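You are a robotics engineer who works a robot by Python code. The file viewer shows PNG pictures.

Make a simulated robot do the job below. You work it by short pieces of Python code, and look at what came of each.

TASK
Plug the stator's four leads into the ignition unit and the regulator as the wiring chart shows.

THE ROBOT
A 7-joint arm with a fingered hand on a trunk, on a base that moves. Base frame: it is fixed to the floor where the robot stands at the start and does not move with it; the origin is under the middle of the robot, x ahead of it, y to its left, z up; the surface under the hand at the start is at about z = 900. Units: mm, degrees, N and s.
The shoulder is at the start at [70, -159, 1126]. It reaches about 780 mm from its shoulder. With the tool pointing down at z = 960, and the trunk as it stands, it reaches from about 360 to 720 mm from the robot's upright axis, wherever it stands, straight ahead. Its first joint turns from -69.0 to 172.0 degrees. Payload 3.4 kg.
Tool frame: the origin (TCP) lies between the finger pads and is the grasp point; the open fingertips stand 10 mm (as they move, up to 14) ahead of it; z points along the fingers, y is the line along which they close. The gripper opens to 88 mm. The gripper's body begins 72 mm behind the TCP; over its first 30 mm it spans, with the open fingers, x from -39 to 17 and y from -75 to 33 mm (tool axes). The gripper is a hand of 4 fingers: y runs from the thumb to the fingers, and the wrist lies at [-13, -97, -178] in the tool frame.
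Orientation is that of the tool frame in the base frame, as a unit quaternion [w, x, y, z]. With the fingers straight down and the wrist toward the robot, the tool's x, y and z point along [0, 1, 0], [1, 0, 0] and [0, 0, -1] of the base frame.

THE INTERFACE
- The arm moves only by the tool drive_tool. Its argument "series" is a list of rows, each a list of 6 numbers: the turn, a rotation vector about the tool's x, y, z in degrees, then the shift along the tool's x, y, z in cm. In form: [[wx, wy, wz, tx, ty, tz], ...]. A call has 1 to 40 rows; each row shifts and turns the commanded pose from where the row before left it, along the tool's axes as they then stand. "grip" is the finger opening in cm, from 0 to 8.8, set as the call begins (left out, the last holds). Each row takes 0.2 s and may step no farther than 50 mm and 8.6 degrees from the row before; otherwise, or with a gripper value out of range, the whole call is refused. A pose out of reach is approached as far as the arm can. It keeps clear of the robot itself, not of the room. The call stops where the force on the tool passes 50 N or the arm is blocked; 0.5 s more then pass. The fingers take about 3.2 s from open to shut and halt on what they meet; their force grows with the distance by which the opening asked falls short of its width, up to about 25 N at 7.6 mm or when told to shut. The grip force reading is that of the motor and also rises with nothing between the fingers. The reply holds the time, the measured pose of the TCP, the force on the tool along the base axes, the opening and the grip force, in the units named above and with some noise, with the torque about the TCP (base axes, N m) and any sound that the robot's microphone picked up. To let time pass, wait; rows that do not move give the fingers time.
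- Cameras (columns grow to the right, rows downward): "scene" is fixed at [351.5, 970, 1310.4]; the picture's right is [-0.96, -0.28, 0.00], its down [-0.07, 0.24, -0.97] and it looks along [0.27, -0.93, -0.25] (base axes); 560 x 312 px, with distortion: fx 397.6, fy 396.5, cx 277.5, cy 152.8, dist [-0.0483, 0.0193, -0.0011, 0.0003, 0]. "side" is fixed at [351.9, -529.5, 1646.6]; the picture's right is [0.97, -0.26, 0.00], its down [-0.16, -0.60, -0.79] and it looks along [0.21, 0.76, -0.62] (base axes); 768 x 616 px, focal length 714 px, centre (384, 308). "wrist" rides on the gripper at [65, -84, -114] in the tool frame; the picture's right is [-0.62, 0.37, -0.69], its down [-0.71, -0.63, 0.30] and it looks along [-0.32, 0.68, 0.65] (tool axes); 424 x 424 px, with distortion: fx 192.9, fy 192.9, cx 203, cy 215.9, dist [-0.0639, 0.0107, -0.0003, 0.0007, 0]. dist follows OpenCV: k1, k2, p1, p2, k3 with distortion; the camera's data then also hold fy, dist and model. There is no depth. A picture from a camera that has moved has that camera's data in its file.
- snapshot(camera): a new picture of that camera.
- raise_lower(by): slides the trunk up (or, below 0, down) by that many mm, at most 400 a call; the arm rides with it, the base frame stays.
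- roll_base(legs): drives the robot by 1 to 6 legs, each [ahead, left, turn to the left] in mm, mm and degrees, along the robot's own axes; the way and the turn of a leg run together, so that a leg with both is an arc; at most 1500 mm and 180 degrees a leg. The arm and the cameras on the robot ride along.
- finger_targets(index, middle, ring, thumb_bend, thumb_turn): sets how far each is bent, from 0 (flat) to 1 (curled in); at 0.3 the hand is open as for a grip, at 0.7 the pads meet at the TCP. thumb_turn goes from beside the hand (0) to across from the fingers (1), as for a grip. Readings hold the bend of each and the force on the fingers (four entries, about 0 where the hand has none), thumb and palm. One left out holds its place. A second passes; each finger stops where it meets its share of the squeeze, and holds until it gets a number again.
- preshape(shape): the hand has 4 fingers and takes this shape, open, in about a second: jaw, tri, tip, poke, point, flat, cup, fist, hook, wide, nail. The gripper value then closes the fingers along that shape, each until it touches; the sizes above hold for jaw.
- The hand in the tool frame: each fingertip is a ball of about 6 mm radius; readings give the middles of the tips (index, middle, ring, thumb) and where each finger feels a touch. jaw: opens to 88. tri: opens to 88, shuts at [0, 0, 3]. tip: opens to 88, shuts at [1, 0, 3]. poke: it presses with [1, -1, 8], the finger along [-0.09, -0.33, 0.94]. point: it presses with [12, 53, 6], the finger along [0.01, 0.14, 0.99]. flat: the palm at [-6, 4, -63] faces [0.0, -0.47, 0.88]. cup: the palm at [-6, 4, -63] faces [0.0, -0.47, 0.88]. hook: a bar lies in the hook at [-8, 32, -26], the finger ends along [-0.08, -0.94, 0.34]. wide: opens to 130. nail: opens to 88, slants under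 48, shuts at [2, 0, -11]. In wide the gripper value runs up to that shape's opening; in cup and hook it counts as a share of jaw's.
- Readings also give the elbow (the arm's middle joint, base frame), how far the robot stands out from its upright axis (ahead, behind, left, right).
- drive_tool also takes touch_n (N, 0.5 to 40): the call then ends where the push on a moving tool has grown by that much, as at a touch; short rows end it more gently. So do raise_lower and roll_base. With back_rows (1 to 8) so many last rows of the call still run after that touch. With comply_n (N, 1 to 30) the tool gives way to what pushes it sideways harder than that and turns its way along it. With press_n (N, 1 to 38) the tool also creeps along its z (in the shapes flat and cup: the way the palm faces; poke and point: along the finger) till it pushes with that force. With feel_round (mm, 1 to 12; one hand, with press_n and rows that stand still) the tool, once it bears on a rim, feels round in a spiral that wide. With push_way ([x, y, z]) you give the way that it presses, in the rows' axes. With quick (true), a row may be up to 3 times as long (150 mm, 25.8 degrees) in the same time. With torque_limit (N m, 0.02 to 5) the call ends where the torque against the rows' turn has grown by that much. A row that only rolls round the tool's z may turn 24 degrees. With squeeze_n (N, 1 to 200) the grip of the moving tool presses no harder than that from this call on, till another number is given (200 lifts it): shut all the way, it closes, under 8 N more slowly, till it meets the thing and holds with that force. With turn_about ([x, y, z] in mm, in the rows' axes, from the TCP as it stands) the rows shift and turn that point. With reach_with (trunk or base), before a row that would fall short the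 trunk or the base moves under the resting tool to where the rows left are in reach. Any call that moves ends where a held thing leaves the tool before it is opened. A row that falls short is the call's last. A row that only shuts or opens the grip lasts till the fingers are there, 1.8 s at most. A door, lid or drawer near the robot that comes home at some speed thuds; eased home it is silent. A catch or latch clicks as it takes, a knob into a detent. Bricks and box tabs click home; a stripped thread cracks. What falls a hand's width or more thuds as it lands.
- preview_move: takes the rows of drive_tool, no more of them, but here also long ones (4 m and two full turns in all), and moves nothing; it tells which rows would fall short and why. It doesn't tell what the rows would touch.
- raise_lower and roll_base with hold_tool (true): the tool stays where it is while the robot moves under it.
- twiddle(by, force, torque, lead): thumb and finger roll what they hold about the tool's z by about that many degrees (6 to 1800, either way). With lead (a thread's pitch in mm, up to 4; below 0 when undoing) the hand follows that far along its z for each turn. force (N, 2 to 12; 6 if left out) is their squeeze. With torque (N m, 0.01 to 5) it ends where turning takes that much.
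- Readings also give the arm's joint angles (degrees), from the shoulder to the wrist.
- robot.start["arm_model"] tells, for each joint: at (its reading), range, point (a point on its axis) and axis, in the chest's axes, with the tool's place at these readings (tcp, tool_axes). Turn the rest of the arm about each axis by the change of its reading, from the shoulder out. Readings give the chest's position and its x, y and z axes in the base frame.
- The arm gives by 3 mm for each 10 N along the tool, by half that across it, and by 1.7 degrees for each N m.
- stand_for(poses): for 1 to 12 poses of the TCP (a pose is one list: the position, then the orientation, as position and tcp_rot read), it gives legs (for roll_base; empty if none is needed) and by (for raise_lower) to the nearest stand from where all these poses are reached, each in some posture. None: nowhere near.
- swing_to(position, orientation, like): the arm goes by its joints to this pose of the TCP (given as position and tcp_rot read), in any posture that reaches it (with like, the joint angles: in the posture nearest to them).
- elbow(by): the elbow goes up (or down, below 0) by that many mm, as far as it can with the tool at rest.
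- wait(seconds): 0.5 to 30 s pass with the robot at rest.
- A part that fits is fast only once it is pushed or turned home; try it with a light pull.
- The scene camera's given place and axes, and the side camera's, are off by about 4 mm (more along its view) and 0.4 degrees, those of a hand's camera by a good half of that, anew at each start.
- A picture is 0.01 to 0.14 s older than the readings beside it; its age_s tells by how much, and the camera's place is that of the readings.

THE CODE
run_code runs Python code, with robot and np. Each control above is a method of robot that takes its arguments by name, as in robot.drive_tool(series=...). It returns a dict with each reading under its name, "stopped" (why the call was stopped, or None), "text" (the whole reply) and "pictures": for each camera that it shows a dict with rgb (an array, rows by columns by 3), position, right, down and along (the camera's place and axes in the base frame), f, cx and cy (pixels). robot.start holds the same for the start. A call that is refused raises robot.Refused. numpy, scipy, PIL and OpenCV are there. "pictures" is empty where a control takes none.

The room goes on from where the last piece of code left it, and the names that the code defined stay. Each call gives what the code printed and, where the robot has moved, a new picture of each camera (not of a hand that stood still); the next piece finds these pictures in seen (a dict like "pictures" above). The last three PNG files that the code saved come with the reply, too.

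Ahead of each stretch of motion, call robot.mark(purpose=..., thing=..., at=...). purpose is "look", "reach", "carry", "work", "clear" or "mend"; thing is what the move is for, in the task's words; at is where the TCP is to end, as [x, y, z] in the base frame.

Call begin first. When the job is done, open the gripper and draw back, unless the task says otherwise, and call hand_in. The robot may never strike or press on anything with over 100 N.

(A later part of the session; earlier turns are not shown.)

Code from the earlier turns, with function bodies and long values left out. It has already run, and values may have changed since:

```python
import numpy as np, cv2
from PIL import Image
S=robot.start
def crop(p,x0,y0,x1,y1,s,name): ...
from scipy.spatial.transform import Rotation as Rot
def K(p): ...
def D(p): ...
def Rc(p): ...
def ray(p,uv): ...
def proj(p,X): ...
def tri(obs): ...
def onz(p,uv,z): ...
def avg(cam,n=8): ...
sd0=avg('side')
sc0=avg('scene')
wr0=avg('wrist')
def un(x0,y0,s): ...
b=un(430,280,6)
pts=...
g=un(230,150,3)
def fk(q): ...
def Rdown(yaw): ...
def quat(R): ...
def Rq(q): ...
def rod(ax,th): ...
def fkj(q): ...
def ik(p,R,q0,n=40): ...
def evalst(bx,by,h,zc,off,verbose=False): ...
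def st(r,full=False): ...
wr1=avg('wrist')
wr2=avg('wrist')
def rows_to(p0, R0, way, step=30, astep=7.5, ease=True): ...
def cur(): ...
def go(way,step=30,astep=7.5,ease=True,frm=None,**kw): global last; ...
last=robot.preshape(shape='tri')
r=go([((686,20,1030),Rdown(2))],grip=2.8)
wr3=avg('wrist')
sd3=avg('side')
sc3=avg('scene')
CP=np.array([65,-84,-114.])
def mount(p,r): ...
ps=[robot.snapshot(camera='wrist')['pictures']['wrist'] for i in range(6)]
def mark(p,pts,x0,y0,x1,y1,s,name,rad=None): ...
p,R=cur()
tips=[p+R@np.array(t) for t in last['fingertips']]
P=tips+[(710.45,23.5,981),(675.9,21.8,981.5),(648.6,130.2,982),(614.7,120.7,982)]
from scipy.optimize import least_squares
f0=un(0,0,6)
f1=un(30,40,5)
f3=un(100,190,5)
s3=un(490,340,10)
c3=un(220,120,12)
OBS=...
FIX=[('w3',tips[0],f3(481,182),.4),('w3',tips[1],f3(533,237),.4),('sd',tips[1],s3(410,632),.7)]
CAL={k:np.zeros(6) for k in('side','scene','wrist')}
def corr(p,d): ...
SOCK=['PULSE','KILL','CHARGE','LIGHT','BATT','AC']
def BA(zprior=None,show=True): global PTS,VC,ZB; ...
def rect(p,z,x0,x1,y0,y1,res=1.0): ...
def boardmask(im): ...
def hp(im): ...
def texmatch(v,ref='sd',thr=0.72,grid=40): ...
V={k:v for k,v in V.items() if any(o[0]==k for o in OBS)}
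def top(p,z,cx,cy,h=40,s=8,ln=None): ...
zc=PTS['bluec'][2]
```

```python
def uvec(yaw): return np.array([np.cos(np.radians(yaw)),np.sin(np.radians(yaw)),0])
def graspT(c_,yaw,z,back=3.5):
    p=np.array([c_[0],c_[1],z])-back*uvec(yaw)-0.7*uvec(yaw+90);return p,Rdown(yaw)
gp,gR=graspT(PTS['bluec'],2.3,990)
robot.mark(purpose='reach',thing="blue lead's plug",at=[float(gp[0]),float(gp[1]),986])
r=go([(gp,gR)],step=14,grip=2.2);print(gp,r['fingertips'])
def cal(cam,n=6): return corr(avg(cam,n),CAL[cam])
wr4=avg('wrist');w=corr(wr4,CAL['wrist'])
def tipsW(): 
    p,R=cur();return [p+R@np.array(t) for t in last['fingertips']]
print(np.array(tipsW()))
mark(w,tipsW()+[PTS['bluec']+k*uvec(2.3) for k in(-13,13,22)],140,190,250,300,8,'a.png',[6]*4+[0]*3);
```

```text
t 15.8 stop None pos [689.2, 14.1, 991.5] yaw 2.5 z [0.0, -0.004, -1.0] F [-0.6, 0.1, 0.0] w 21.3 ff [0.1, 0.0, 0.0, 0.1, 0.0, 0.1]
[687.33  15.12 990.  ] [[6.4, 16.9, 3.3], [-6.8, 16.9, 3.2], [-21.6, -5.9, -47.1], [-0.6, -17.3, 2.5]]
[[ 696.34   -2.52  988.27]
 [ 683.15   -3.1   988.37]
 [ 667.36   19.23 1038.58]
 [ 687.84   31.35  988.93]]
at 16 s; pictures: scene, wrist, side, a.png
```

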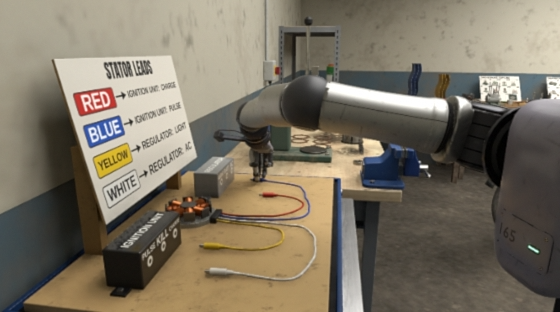

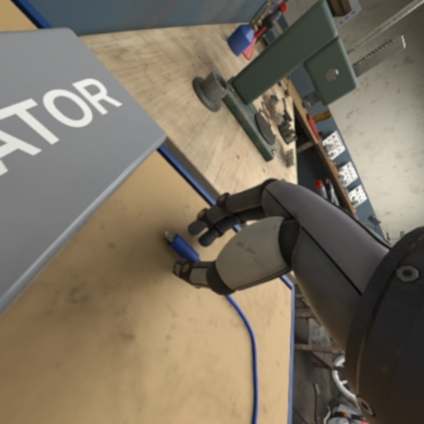

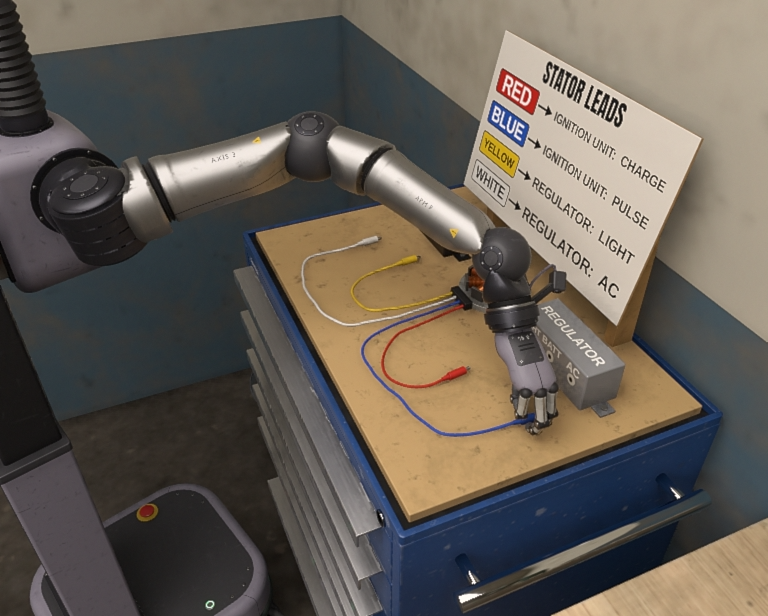

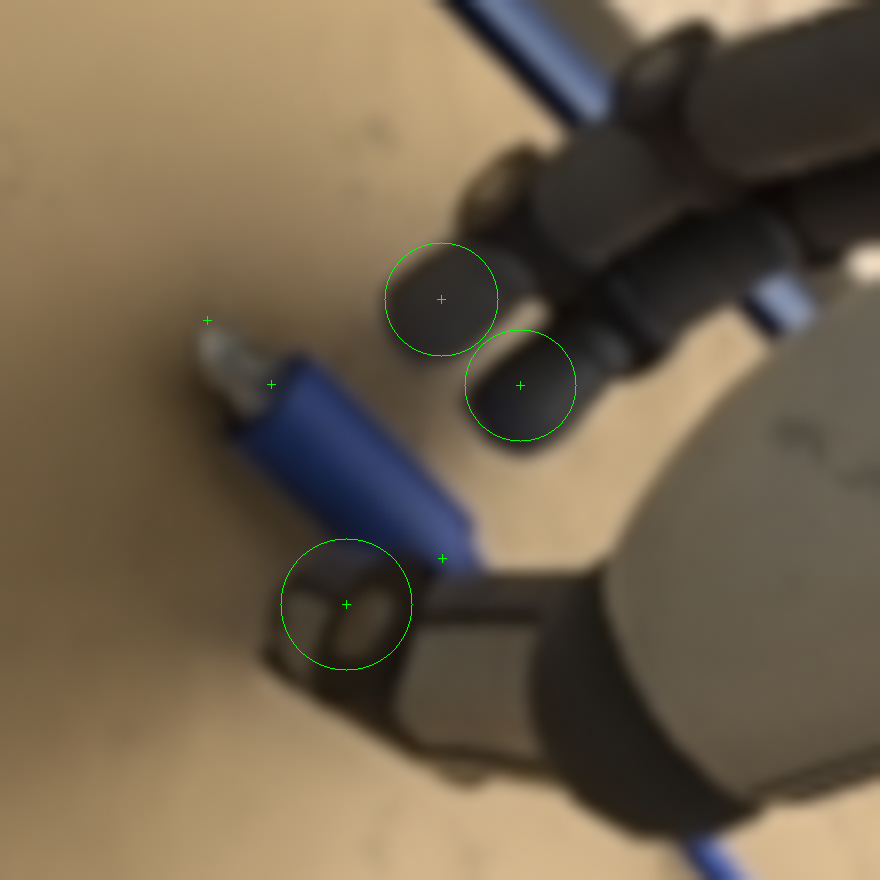

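```python
MR=Rc(S['pictures']['wrist'])@Rq(S['tcp_rot'])
def tcp_from_cam(p):
    R=Rc(p).T@MR;return p['position']-R@CP,R
for q in (wr0,wr1,wr2,wr3,wr4,seen['wrist']):
    pp,RR=tcp_from_cam(q);print(pp,RR[:,2]*1000)
p,R=cur()
rows=rows_to(p,R,[((gp[0],gp[1],989),R)],step=2,ease=False)+[[0]*6]*3
last=robot.drive_tool(series=rows,press_n=2.5);st(last,True)
```

```text
[ 587.6  -201.02 1041.88] [   -0.      -2.83 -1000.  ]
[ 656.41  -41.85 1100.7 ] [  -0.1    -3.26 -999.99]
[ 656.15  -44.1  1100.44] [    2.46    -0.53 -1000.  ]
[ 684.38   21.02 1030.27] [  -8.7     3.17 -999.96]
[687.29  14.34 989.94] [  -6.22   -5.27 -999.97]
[687.29  14.34 989.94] [  -6.22   -5.27 -999.97]
time_s: 17.0
position: [684.8, 16.5, 984.9]
tcp_rot: [0.002, 1.0, 0.022, 0.0]
force: [-0.8, -0.8, 2.6]
mean force: [0.21, -0.13, 0.99]
torque: [0.05, 0.0, -0.01]
gripper_width: 21.4
finger_force: 0.0
shape: tri
bend: [0.6, 0.6, 0.95, 0.6, 1.0]
finger forces: [0.1, 0.3, 0.0, 0.1, 2.9, 0.1]
fingertips: [[6.4, 16.9, 3.3], [-6.8, 16.9, 3.2], [-21.6, -5.9, -47.1], [-0.3, -18.1, 2.5]]
touch: [-, -, -, [2.9, -20.3, 10.6]]
joint angles: [101.3, 12.5, -72.9, 72.3, 46.7, -45.3, 45.1]
elbow: [484.1, 339.8, 1229.9]
joints allow a turn about the tool's z of: [40.0, -140.0]
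trunk travel left (down, up): [-808.0, 32.0]
robot x, y, heading: [82.5, 421.9, 24.6]
stands out: [500.0, 249.0, 262.0, 664.0]
chest position: [81.5, 418.0, 1186.4]
chest axes: [[0.9081, 0.4188, -0.0005], [-0.4188, 0.9081, 0.0013], [0.001, -0.001, 1.0]]
at 17 s; pictures: scene, wrist, side
```

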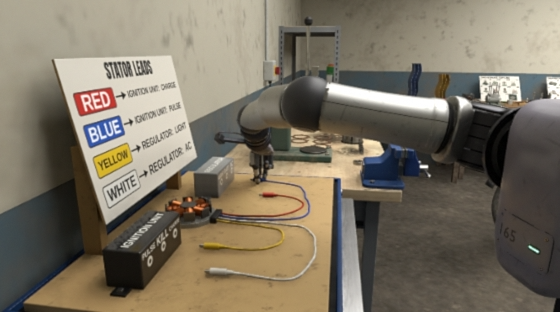

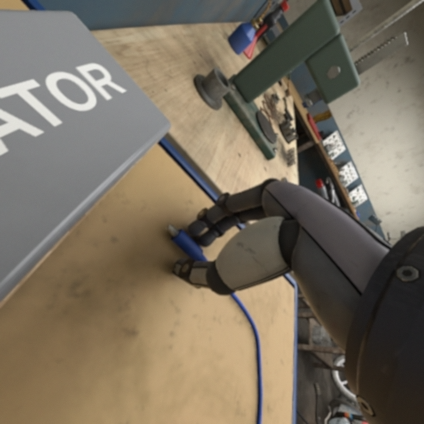

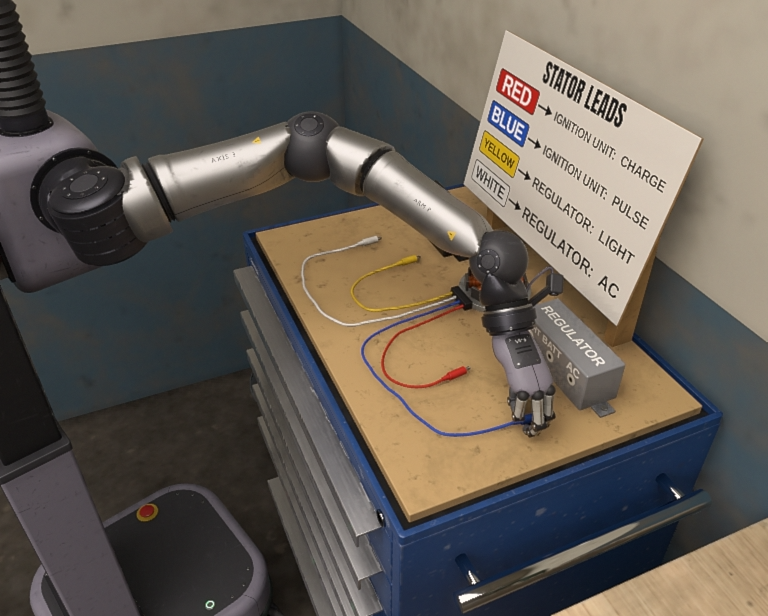

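```python
wr5=avg('wrist');print(tcp_from_cam(wr5)[0])
def toolcam(p):
    q=dict(p);q['position']=CP.copy();q['right'],q['down'],q['along']=MR;return corr(q,CAL['wrist'])
def plugdraw(im,p,c_,d,x0,y0,s,col=(255,0,255)):
    c_=np.array(c_,float);d=np.array(d,float);d/=np.linalg.norm(d)
    e1=np.cross(d,[0,0,1.]);e1/=np.linalg.norm(e1);e2=np.cross(d,e1);th=np.linspace(0,2*np.pi,30)
    circ=lambda k,r_:c_+k*d+r_*(np.outer(np.cos(th),e1)+np.outer(np.sin(th),e2))
    f=lambda P:((proj(p,P)-[x0,y0]+.5)*s).astype(np.int32)
    for (k0,r0,k1,r1) in [(-13,5.5,13,5.5),(13,2,22,2)]:
        cv2.polylines(im,[cv2.convexHull(f(np.vstack([circ(k0,r0),circ(k1,r1)])))],True,col,1)
    return im
w=toolcam(wr5)
im=mark(w,last['fingertips'],140,190,250,300,8,None,[6]*4)
Image.fromarray(plugdraw(im,w,[4,0,4],[1,0,0],140,190,8)).save('a.png')
```

```text
[684.59  16.21 986.38]
at 17 s; pictures: a.png
```

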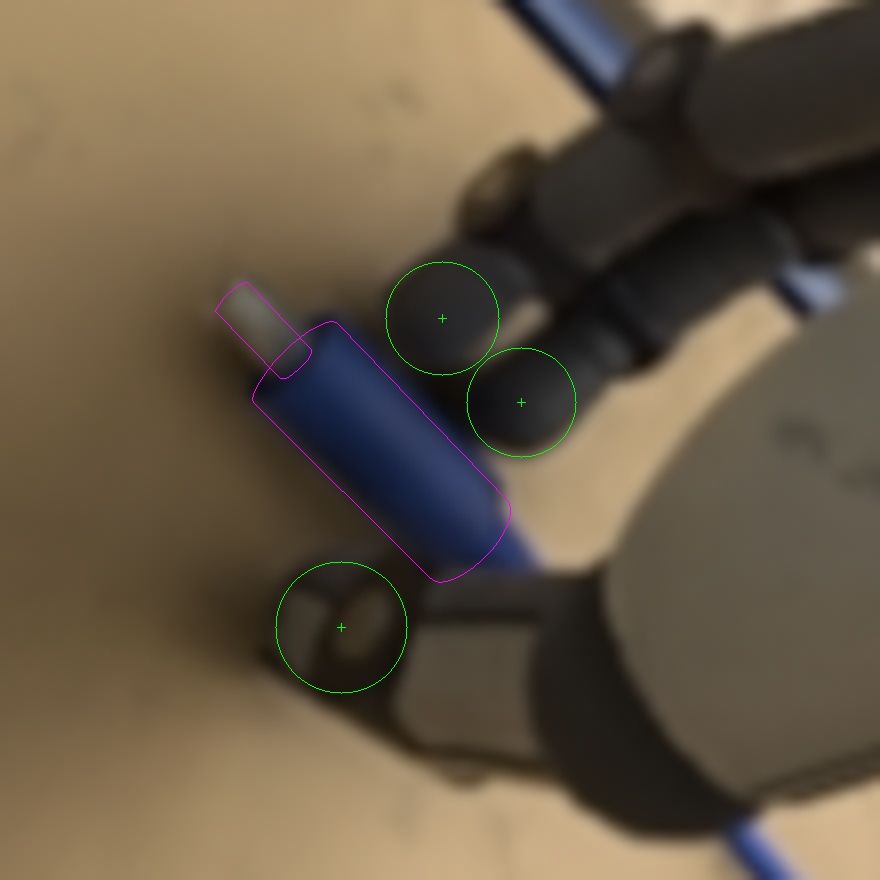

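```python
last=robot.drive_tool(series=[[0]*6]*5,grip=0,squeeze_n=14,press_n=2);st(last,True)
def inhand(c_=[4,0,4],d=[1,0,0],name='a.png'):
    global wl
    wl=avg('wrist');w=toolcam(wl)
    im=mark(w,last['fingertips'],140,190,250,300,8,None,[6]*4)
    Image.fromarray(plugdraw(im,w,c_,d,140,190,8)).save(name)
inhand()
```

```text
time_s: 19.2
position: [684.6, 16.3, 985.4]
tcp_rot: [0.002, 1.0, 0.022, 0.0]
force: [-0.2, -0.4, 2.7]
mean force: [0.16, -0.03, 1.52]
torque: [0.03, 0.04, 0.0]
gripper_width: 3.9
finger_force: 14.1
shape: tri
bend: [0.67, 0.68, 1.0, 0.67, 1.0]
finger forces: [7.3, 6.9, 0.1, 0.0, 14.3, 0.0]
fingertips: [[7.1, 7.8, 4.1], [-8.1, 7.7, 3.6], [-20.6, -5.0, -52.8], [0.1, -10.2, 2.5]]
touch: [[6.8, 3.8, 3.9], [-8.1, 3.6, 4.1], -, [-0.4, -7.1, 3.4]]
joint angles: [101.4, 12.4, -72.9, 72.4, 46.7, -45.3, 45.0]
elbow: [487.9, 335.0, 1227.7]
joints allow a turn about the tool's z of: [40.0, -140.0]
trunk travel left (down, up): [-808.0, 32.0]
robot x, y, heading: [82.5, 421.9, 24.6]
stands out: [500.0, 249.0, 262.0, 657.0]
chest position: [81.6, 417.9, 1186.4]
chest axes: [[0.9081, 0.4188, -0.0006], [-0.4188, 0.9081, 0.0014], [0.0011, -0.001, 1.0]]
at 19 s; pictures: scene, wrist, side, a.png
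```

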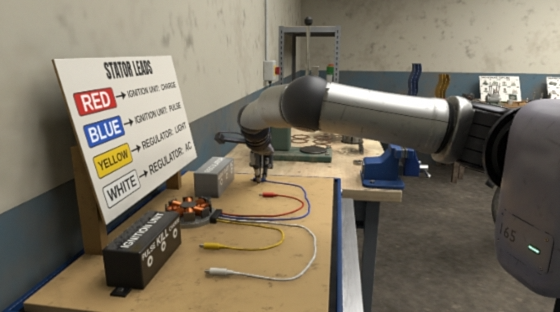

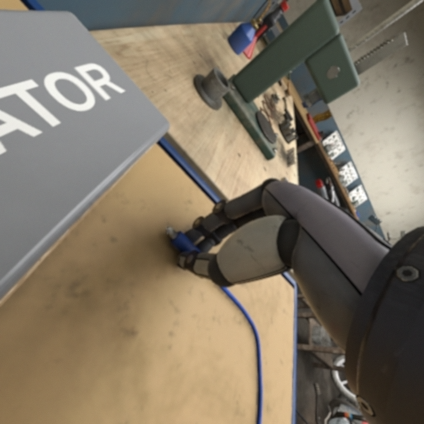

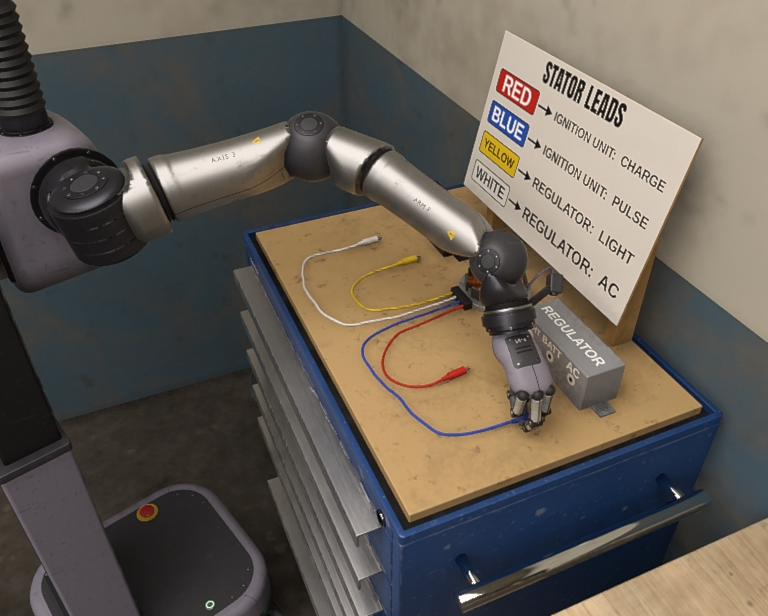

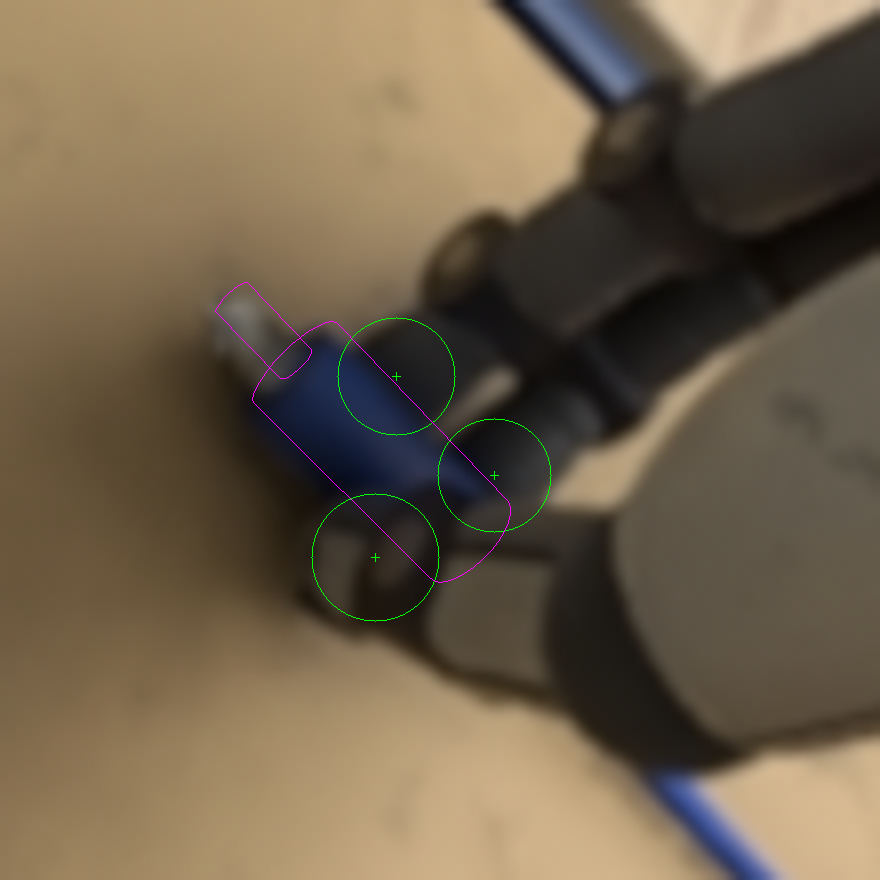

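```python
YAW=np.degrees(np.arctan2(PTS['AC'][0]-PTS['PULSE'][0],PTS['PULSE'][1]-PTS['AC'][1]));print(YAW)
U=uvec(YAW);N=uvec(YAW+90);Z=np.array([0,0,1.]);R8=Rdown(YAW)
p,R=cur()
way=[(p+[0,0,25],R),((655,70,1085),Rdown(5)),((630,230,1115),R8)]
print(robot.preview_move(series=rows_to(p,R,way+[((610,420,1090),R8),((600,500,1040),R8),((668,509,1013),R8)]))['text'])
robot.mark(purpose='carry',thing="blue lead's plug to the ignition unit's PULSE socket",at=[650,505,1014])
r=go(way,step=24);print(r['fingertips'],r['touch'],r['joint angles'])
inhand([4,-1.7,3.7])
```

```text
8.297896171354434
every row is in reach
fingertips at the last pose, as now bent (base frame): [[678.0, 502.0, 1008.0], [663.0, 500.0, 1008.0], [648.0, 511.0, 1066.0], [668.0, 520.0, 1009.0]]
t 23.8 stop None pos [630.2, 229.9, 1115.5] yaw 8.4 z [-0.004, 0.004, -1.0] F [0.3, -0.2, 0.3] w 3.1 ff [6.3, 7.5, 0.0, 0.1, 13.9, 0.0]
[[7.6, 6.2, 2.8], [-5.7, 7.5, 2.9], [-21.1, -3.6, -55.0], [-1.1, -11.6, 2.8]] [[6.7, 3.2, 3.8], [-6.8, 4.6, 3.7], None, [-1.0, -8.8, 4.0]] [148.6, -10.3, -37.4, 101.1, -13.1, -50.7, 86.3]
at 24 s; pictures: scene, wrist, side, a.png
```

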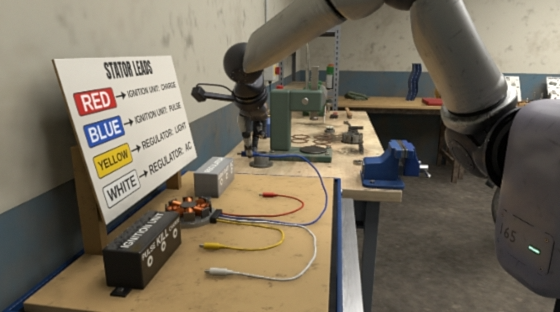

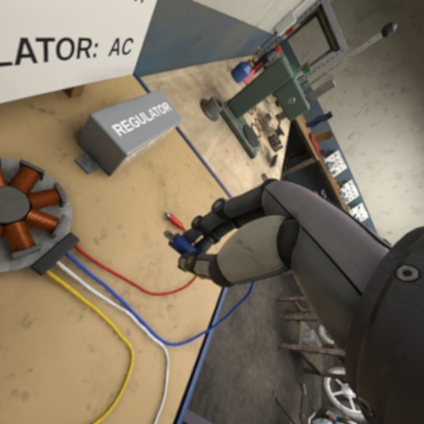

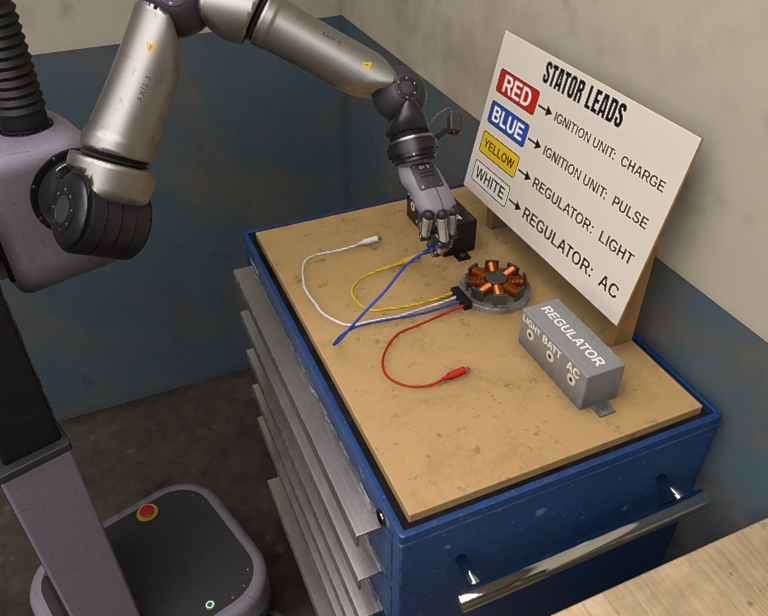

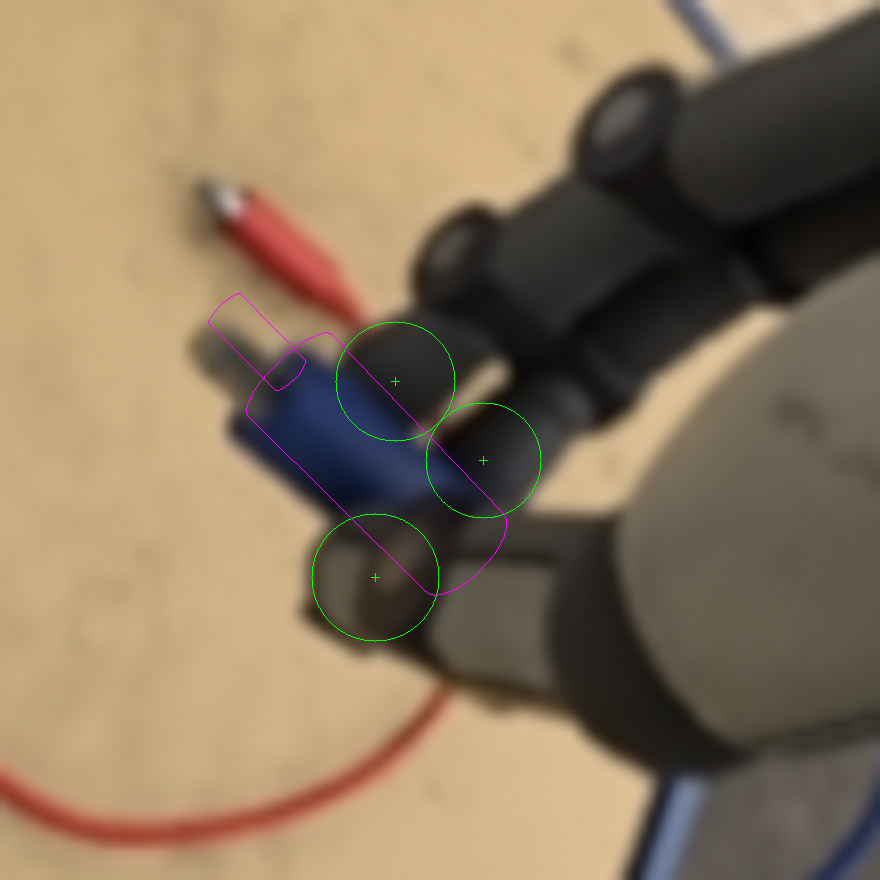

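```python
wr6=wl;sd6=avg('side');sc6=avg('scene');r6=last
PU=PTS['PULSE']
r=go([((600,400,1095),R8),(PU-110*U+[0,0,35],R8)],step=24);print(r['fingertips'],r['touch'],r['joint angles'])
inhand([4,-2.5,3.7],[1,-0.1,0])
wr7=wl;sd7=avg('side');sc7=avg('scene');r7=last
crop(wr7,0,0,212,300,4,'b.png')
```

```text
t 28.1 stop None pos [578.6, 495.8, 1042.2] yaw 8.3 z [0.006, 0.0, -1.0] F [0.3, 0.4, 0.2] w 3.4 ff [5.7, 6.5, 0.0, 0.0, 12.3, 0.0]
[[5.9, 6.6, 3.2], [-7.5, 7.0, 3.7], [-21.1, -3.6, -55.0], [-0.5, -11.2, 3.1]] [[5.7, 3.2, 4.6], [-5.9, 2.9, 3.7], None, [0.2, -8.3, 3.9]] [142.1, -11.2, 10.5, 90.1, -30.3, -73.8, 136.0]
at 28 s; pictures: scene, wrist, side, a.png, b.png
```

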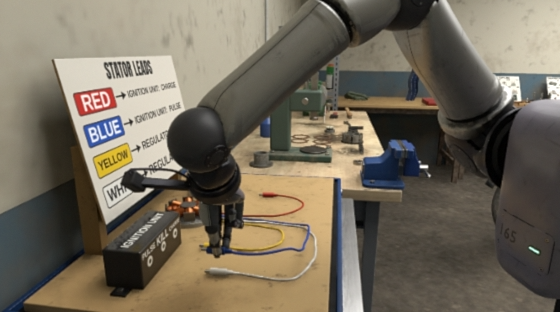

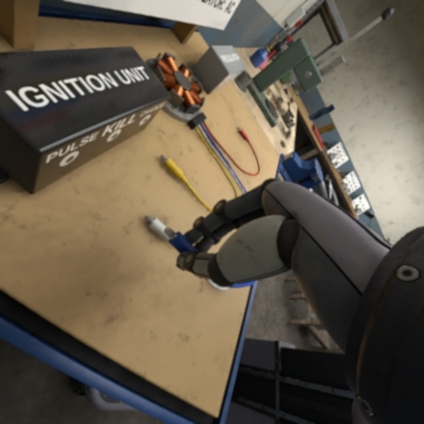

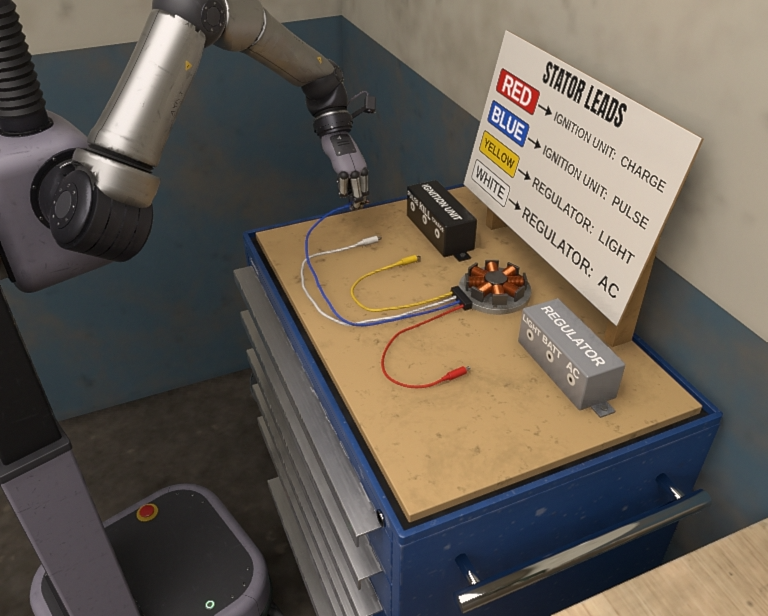

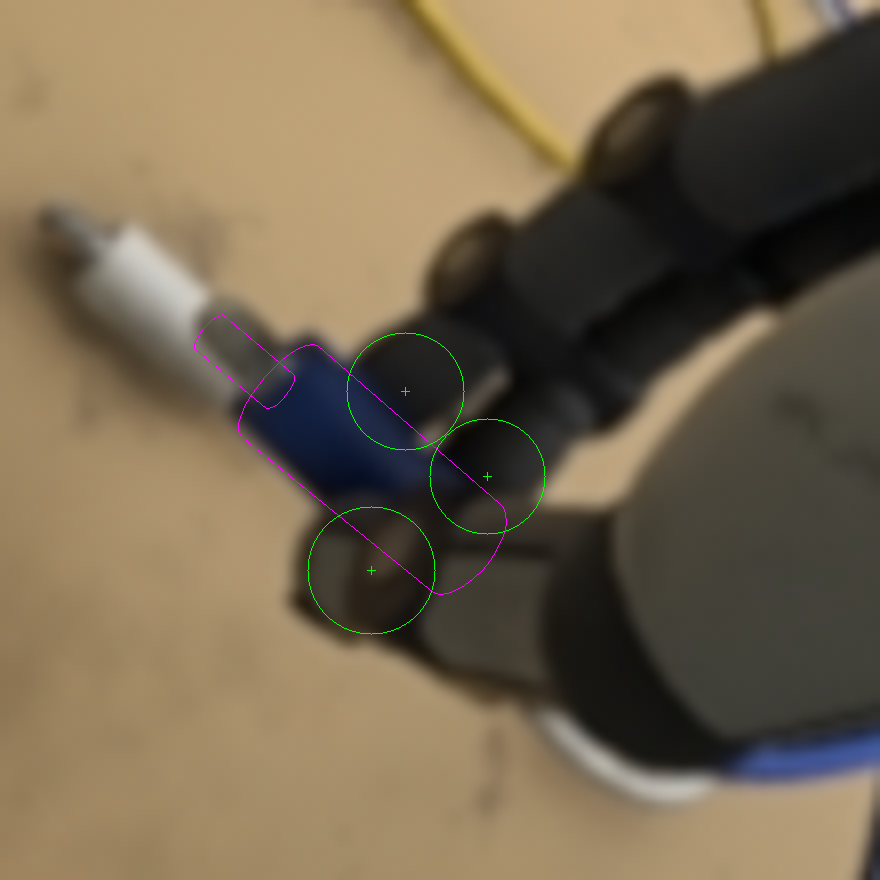

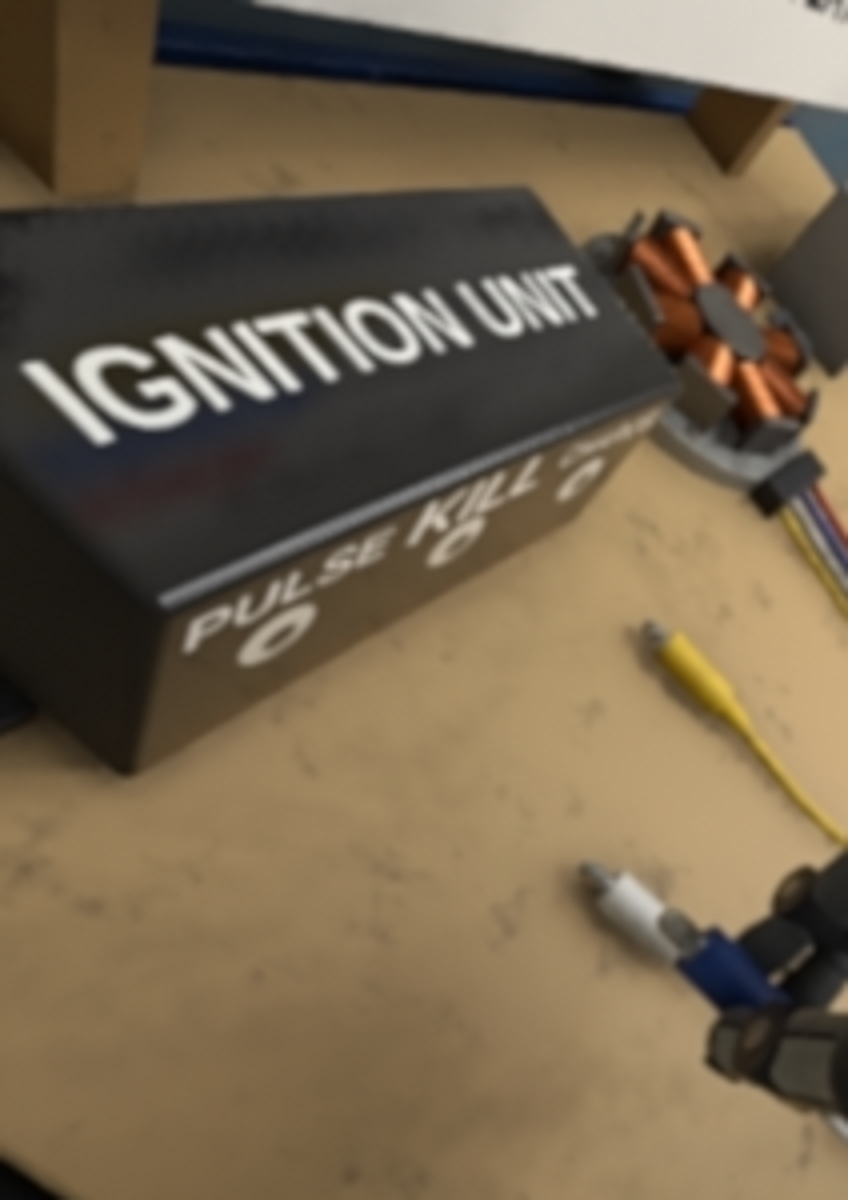

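```python
import inspect
f7=un(0,0,4)
V['w7']=('wrist',wr7);V['w6']=('wrist',wr6);V['w4']=('wrist',wr4);V['w5']=('wrist',wr5)
for k,uv in dict(PULSE=(277,635),KILL=(456,545),CHARGE=(580,481)).items(): OBS.append(('w7',k,f7(*uv),0.4))
for k,uv in dict(ign_top_fl=(163,605),ign_top_fr=(680,383)).items(): OBS.append(('w7',k,f7(*uv),0.9))
for v in('w4','w5','w6','w7'): VC[v]=corr(V[v][1],CAL['wrist']);texmatch(v,thr=0.68)
WS=np.array([.8,.8,.8,.2,.2,.2])
def BA(zprior=None,show=True):
    global PTS,ZB,VC
    from scipy.sparse import lil_matrix
    names=sorted({o[1] for o in OBS});ix={n:i for i,n in enumerate(names)}
    X0=np.array([PTS[n] if n in PTS else tri([(VC[v],uv) for v,n2,uv,s in OBS if n2==n])[0] for n in names])
    wv=[v for v in V if V[v][0]=='wrist'];cams=list(CAL)
    G={v:[o for o in OBS if o[0]==v] for v in V}
    GI={v:(np.array([ix[o[1]] for o in G[v]]),np.array([o[2] for o in G[v]]),np.array([o[3] for o in G[v]])) for v in V if G[v]}
    onb=[ix[n] for n in names if n.startswith('B_')];so=[ix[n] for n in SOCK]
    def unpack(x):
        cal={c_:x[6*i:6*i+6] for i,c_ in enumerate(cams)};w={v:x[18+6*i:24+6*i] for i,v in enumerate(wv)}
        k=18+6*len(wv);return cal,w,x[k],x[k+1:].reshape(-1,3)
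    def res(x):
        cal,w,zb,X=unpack(x);r=[]
        C={v:corr(V[v][1],cal[V[v][0]]+(w[v] if v in w else 0)) for v in V}
        for v,(I,U_,Sg) in GI.items(): r.append(((proj(C[v],X[I])-U_)/Sg[:,None]).ravel())
        tc=corr(TC0,cal['wrist'])
        for P,uv,s in FIXT: r.append((proj(tc,P)-uv)/s)
        for v,P,uv,s in FIX: r.append((proj(C[v],P)-uv)/s)
        for c_ in cams: r.append(cal[c_]/(np.array([3,3,6,.3,.3,.3])*(0.6 if c_=='wrist' else 1)))
        for v in wv: r.append(w[v]/WS)
        r.append((X[onb,2]-zb)/0.1);r.append((X[so,2]-X[so,2].mean())/0.1)
        if zprior: r.append([(zb-zprior[0])/zprior[1]])
        return np.concatenate(r)
    x0=np.r_[np.concatenate([CAL[c_] for c_ in cams]),np.zeros(6*len(wv)),ZB,X0.ravel()]
    s=least_squares(res,x0,loss='soft_l1',f_scale=2,max_nfev=12)
    cal,w,ZB,X=unpack(s.x);CAL.update(cal);PTS={n:X[ix[n]] for n in names}
    VC={v:corr(V[v][1],cal[V[v][0]]+(w[v] if v in w else 0)) for v in V}
    if show:
        print('rms',np.sqrt(np.mean(s.fun**2)),'zb',ZB,CAL);print(w)
        for n in SOCK: print(n,PTS[n])
# mean mount rotation from several readings
pairs=[(wr0,Rdown(90)),(wr1,Rdown(90)),(wr2,Rdown(90)),(wr3,Rdown(1.8)),(wr4,Rdown(2.5)),(wr5,Rdown(2.5)),(wr6,Rq(r6['tcp_rot'])),(wr7,Rq(r7['tcp_rot']))]
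Ms=Rot.from_matrix([Rc(p)@R for p,R in pairs]);MR=Ms.mean().as_matrix();print(np.degrees((Ms*Ms.mean().inv()).as_rotvec()))
TC0=dict(wr0);TC0['position']=CP.copy();TC0['right'],TC0['down'],TC0['along']=MR
f8=un(140,190,8)
FIXT=[([7.1,19.8,2.8],f3(481,182),.8),([-7.6,20.8,3.1],f3(533,237),.8),([6.4,16.9,3.3],f8(441,311),.8),([-6.8,16.9,3.2],f8(522,403),.8)]
FIX=[('sd',tips[1],s3(410,632),1.2)]
BA(zprior=(976,0.8))
for p_,r_ in((wr6,r6),(wr7,r7)): print(tcp_from_cam(p_)[0],r_['position'])
def views(c_,d,P,R,sd,sc,name='b.png',extra=[]):
    cw=P+R@np.array(c_,float);dw=R@np.array(d,float);ims=[]
    for q,cam in((sd,'side'),(sc,'scene')):
        q=corr(q,CAL[cam]);u,v=proj(q,cw+8*dw).astype(int);x0,y0=u-35,v-22
        ims.append(plugdraw(mark(q,extra,x0,y0,x0+70,y0+40,16,None),q,cw,dw,x0,y0,16))
    Image.fromarray(np.vstack(ims)).save(name)
def pose_from(vc):
    tc=corr(TC0,CAL['wrist']);R=Rc(vc).T@Rc(tc);return vc['position']-R@tc['position'],R
P7,R7=pose_from(VC['w7']);print(P7,R7,PU-110*U+[0,0,35])
views([4,-2.2,3.7],[1,-0.04,0],P7,R7,sd7,sc7)
inhand([4,-2.2,3.7],[1,-0.04,0])
```

```text
w4 2 [(610, 70, 0.4, 0.1), (670, 70, 0.5, 0.2)]
w5 2 [(670, 70, -0.9, -0.0), (610, 70, -1.6, -0.0)]
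w6 12 [(670, 210, 1.4, 1.2), (710, 130, 1.7, 1.0), (650, 170, 2.0, 1.2), (570, 330, 1.1, 1.1), (670, 110, 2.2, 1.4), (610, 190, 1.7, 1.3), (690, 70, 2.5, 0.9), (710, 190, 1.5, 0.8), (610, 310, 1.0, 0.4), (730, 50, 2.0, 1.4), (630, 70, 2.2, 1.4), (710, -10, 3.1, 1.7)]
w7 11 [(670, 350, -0.1, 3.5), (490, 510, 0.6, 2.4), (570, 550, 0.1, 1.7), (610, 350, 0.5, 3.7), (650, 470, -0.5, 2.1), (650, 510, -0.2, 1.9), (450, 510, 1.2, 2.2), (610, 430, 0.3, 2.5), (550, 510, 0.3, 1.8), (610, 510, -0.2, 1.7), (590, 310, 0.9, 4.3)]
[[ 0.02  0.09 -0.05]
 [ 0.02  0.08 -0.02]
 [-0.1   0.06 -0.2 ]
 [ 0.17  0.06  0.33]
 [-0.02 -0.27 -0.05]
 [-0.04 -0.19 -0.13]
 [-0.1   0.06 -0.04]
 [ 0.06  0.09  0.16]]
rms 0.5666830153657357 zb 975.7480312969806 {'side': array([ 0.45,  2.84, -3.42,  0.14,  0.  ,  0.06]), 'scene': array([ 1.31, -3.44,  6.14, -0.04,  0.21,  0.27]), 'wrist': array([ 0.01,  2.78,  3.1 ,  0.04,  0.07, -0.09])}
{'w0': array([-0.26,  0.22, -0.11,  0.06,  0.11,  0.1 ]), 'w1': array([ 0.03, -0.01, -0.19, -0.04, -0.01,  0.01]), 'w2': array([ 0.02, -0.03, -0.22, -0.08,  0.06, -0.  ]), 'w3': array([-0.09,  0.12,  0.4 , -0.09,  0.01,  0.01]), 'w7': array([ 0.83, -0.54, -0.2 , -0.11, -0.13, -0.1 ]), 'w6': array([ 0.09,  0.12,  0.31,  0.09, -0.24,  0.01]), 'w4': array([ 0.13, -0.22,  0.04, -0.02, -0.08, -0.01]), 'w5': array([-0.46, -0.41,  0.09, -0.04,  0.08, -0.11])}
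PULSE [ 685.34  511.65 1009.72]
KILL [ 692.09  464.12 1009.69]
CHARGE [ 699.18  416.37 1009.7 ]
LIGHT [ 740.3   136.63 1009.71]
BATT [ 747.05   88.84 1009.72]
AC [ 753.97   41.45 1009.71]
[ 630.75  229.87 1113.41] [630.2, 229.9, 1115.5]
[ 577.47  495.59 1040.01] [578.6, 495.8, 1042.2]
[ 577.54  494.74 1041.12] [[ 0.99  0.14  0.01]
 [ 0.14 -0.99 -0.  ]
 [ 0.01  0.   -1.  ]] [ 576.54  495.58 1044.89]
at 28 s; pictures: b.png, a.png
```

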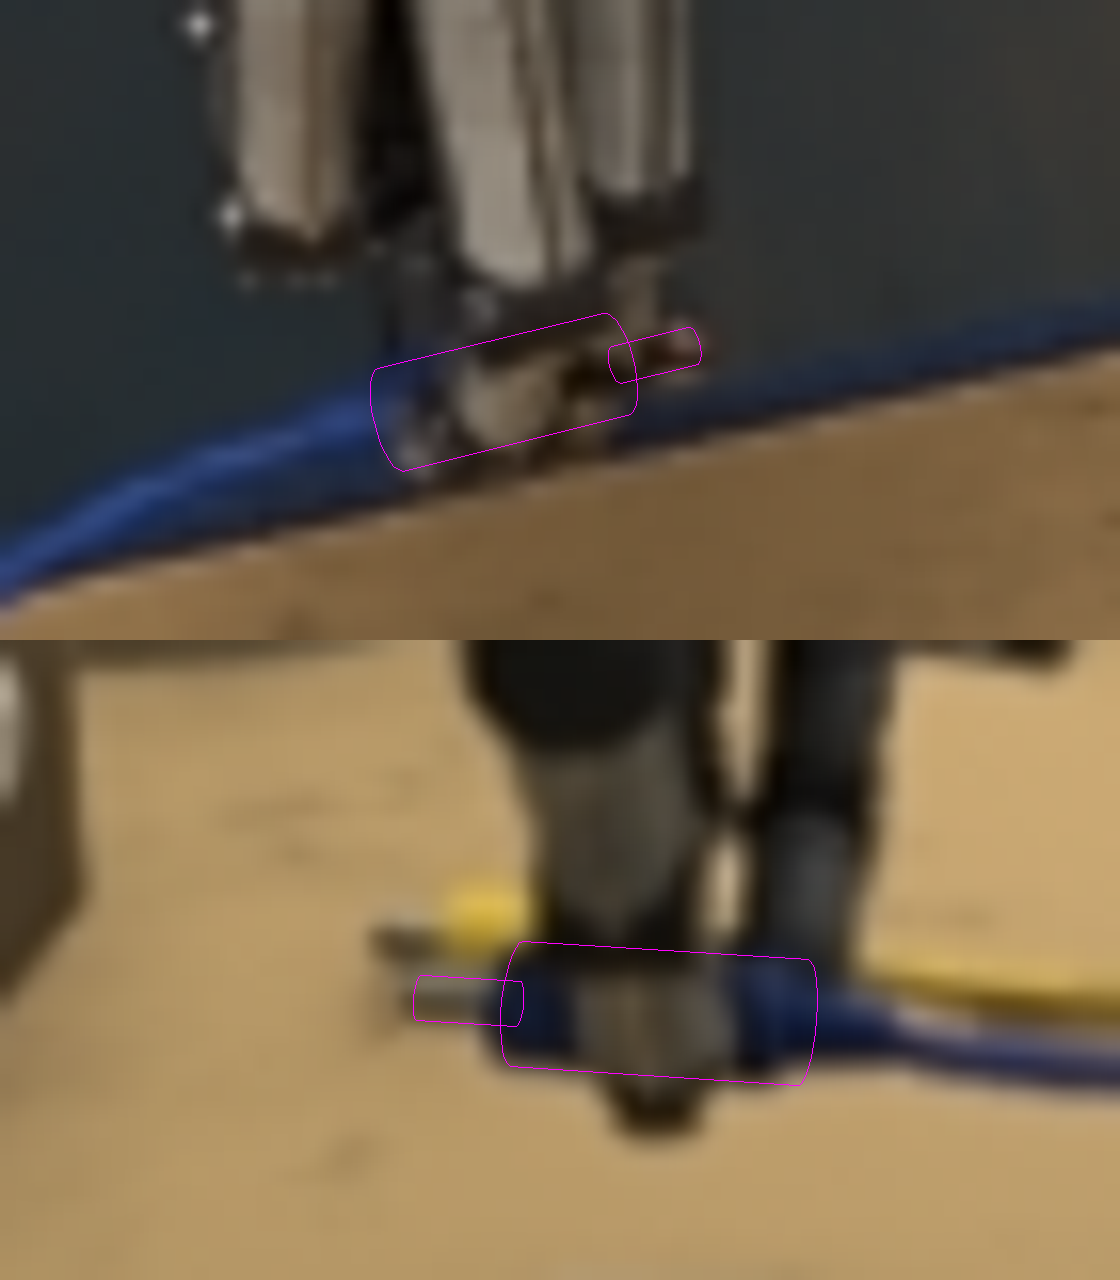

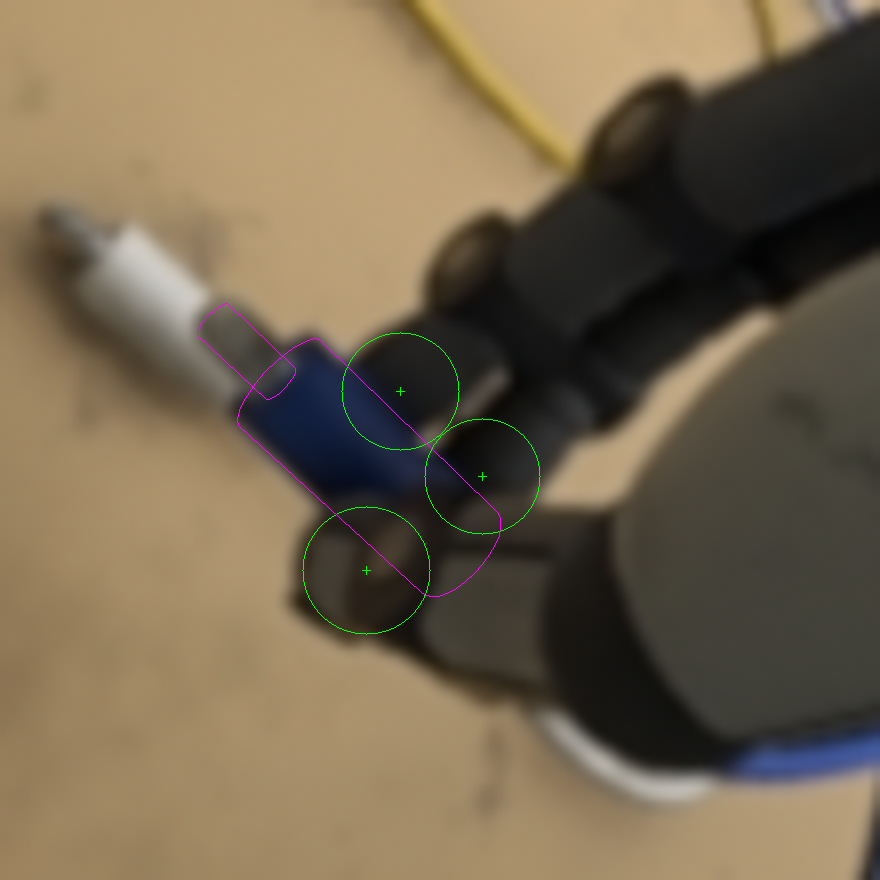

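```python
def hp2(im):
    g_=im.astype(np.float32).sum(2);return cv2.GaussianBlur(g_,(0,0),2)-cv2.GaussianBlur(g_,(0,0),10)
def sweep(v1,v2,box):
    zs=np.arange(1033,1042,0.25);sc=[np.corrcoef(hp2(rect(VC[v1],z,*box,0.5)).ravel(),hp2(rect(VC[v2],z,*box,0.5)).ravel())[0,1] for z in zs]
    return zs[np.argmax(sc)],max(sc)
print(sweep('sd','w7',(708,736,415,520)),sweep('sd','w1',(762,790,40,150)),sweep('sd','w6',(762,790,40,150)),sweep('sd','w4',(768,795,35,85)))
PU=PTS['PULSE']
Rb=Rdown(YAW-2);tipT=np.array([26.3,-3,3.6])
tgt=PU-7*U-Rb@tipT;print(tgt)
r=go([(tgt-30*U+[0,0,6],Rb),(tgt+[0,0,1],Rb)],step=18,frm=(P7,R7),grip=0,squeeze_n=20);print(r['fingertips'],r['touch'],r['joint angles'])
inhand([4.3,-2.1,3.5],[1,-0.04,0]);sdl=avg('side');scl=avg('scene')
Pc,Rcur=tcp_from_cam(wl);print(Pc)
views([4.3,-2.1,3.5],[1,-0.04,0],Pc,Rcur,sdl,scl,extra=[PU,PU-7*U])
```

```text
(np.float64(1038.0), np.float64(0.8758606731126339)) (np.float64(1038.0), np.float64(0.9556543969032718)) (np.float64(1037.75), np.float64(0.8855405956882358)) (np.float64(1038.25), np.float64(0.5943104066542491))
[ 652.6   504.78 1013.32]
t 30.0 stop None pos [654.7, 506.0, 1014.4] yaw 6.1 z [0.0, 0.0, -1.0] F [-0.9, -0.3, 0.1] w 3.3 ff [5.5, 9.6, 0.0, 0.0, 11.4, 0.0]
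[[7.6, 6.8, 2.8], [-7.5, 7.0, 3.7], [-21.1, -3.6, -55.0], [0.1, -9.6, 2.8]] [[6.0, 2.5, 3.4], [-4.5, 4.7, 4.9], None, [1.1, -6.7, 4.4]] [124.7, -9.6, 4.5, 64.9, -30.7, -80.5, 129.8]
[ 653.12  506.01 1013.66]
at 30 s; pictures: scene, wrist, side, a.png, b.png
```

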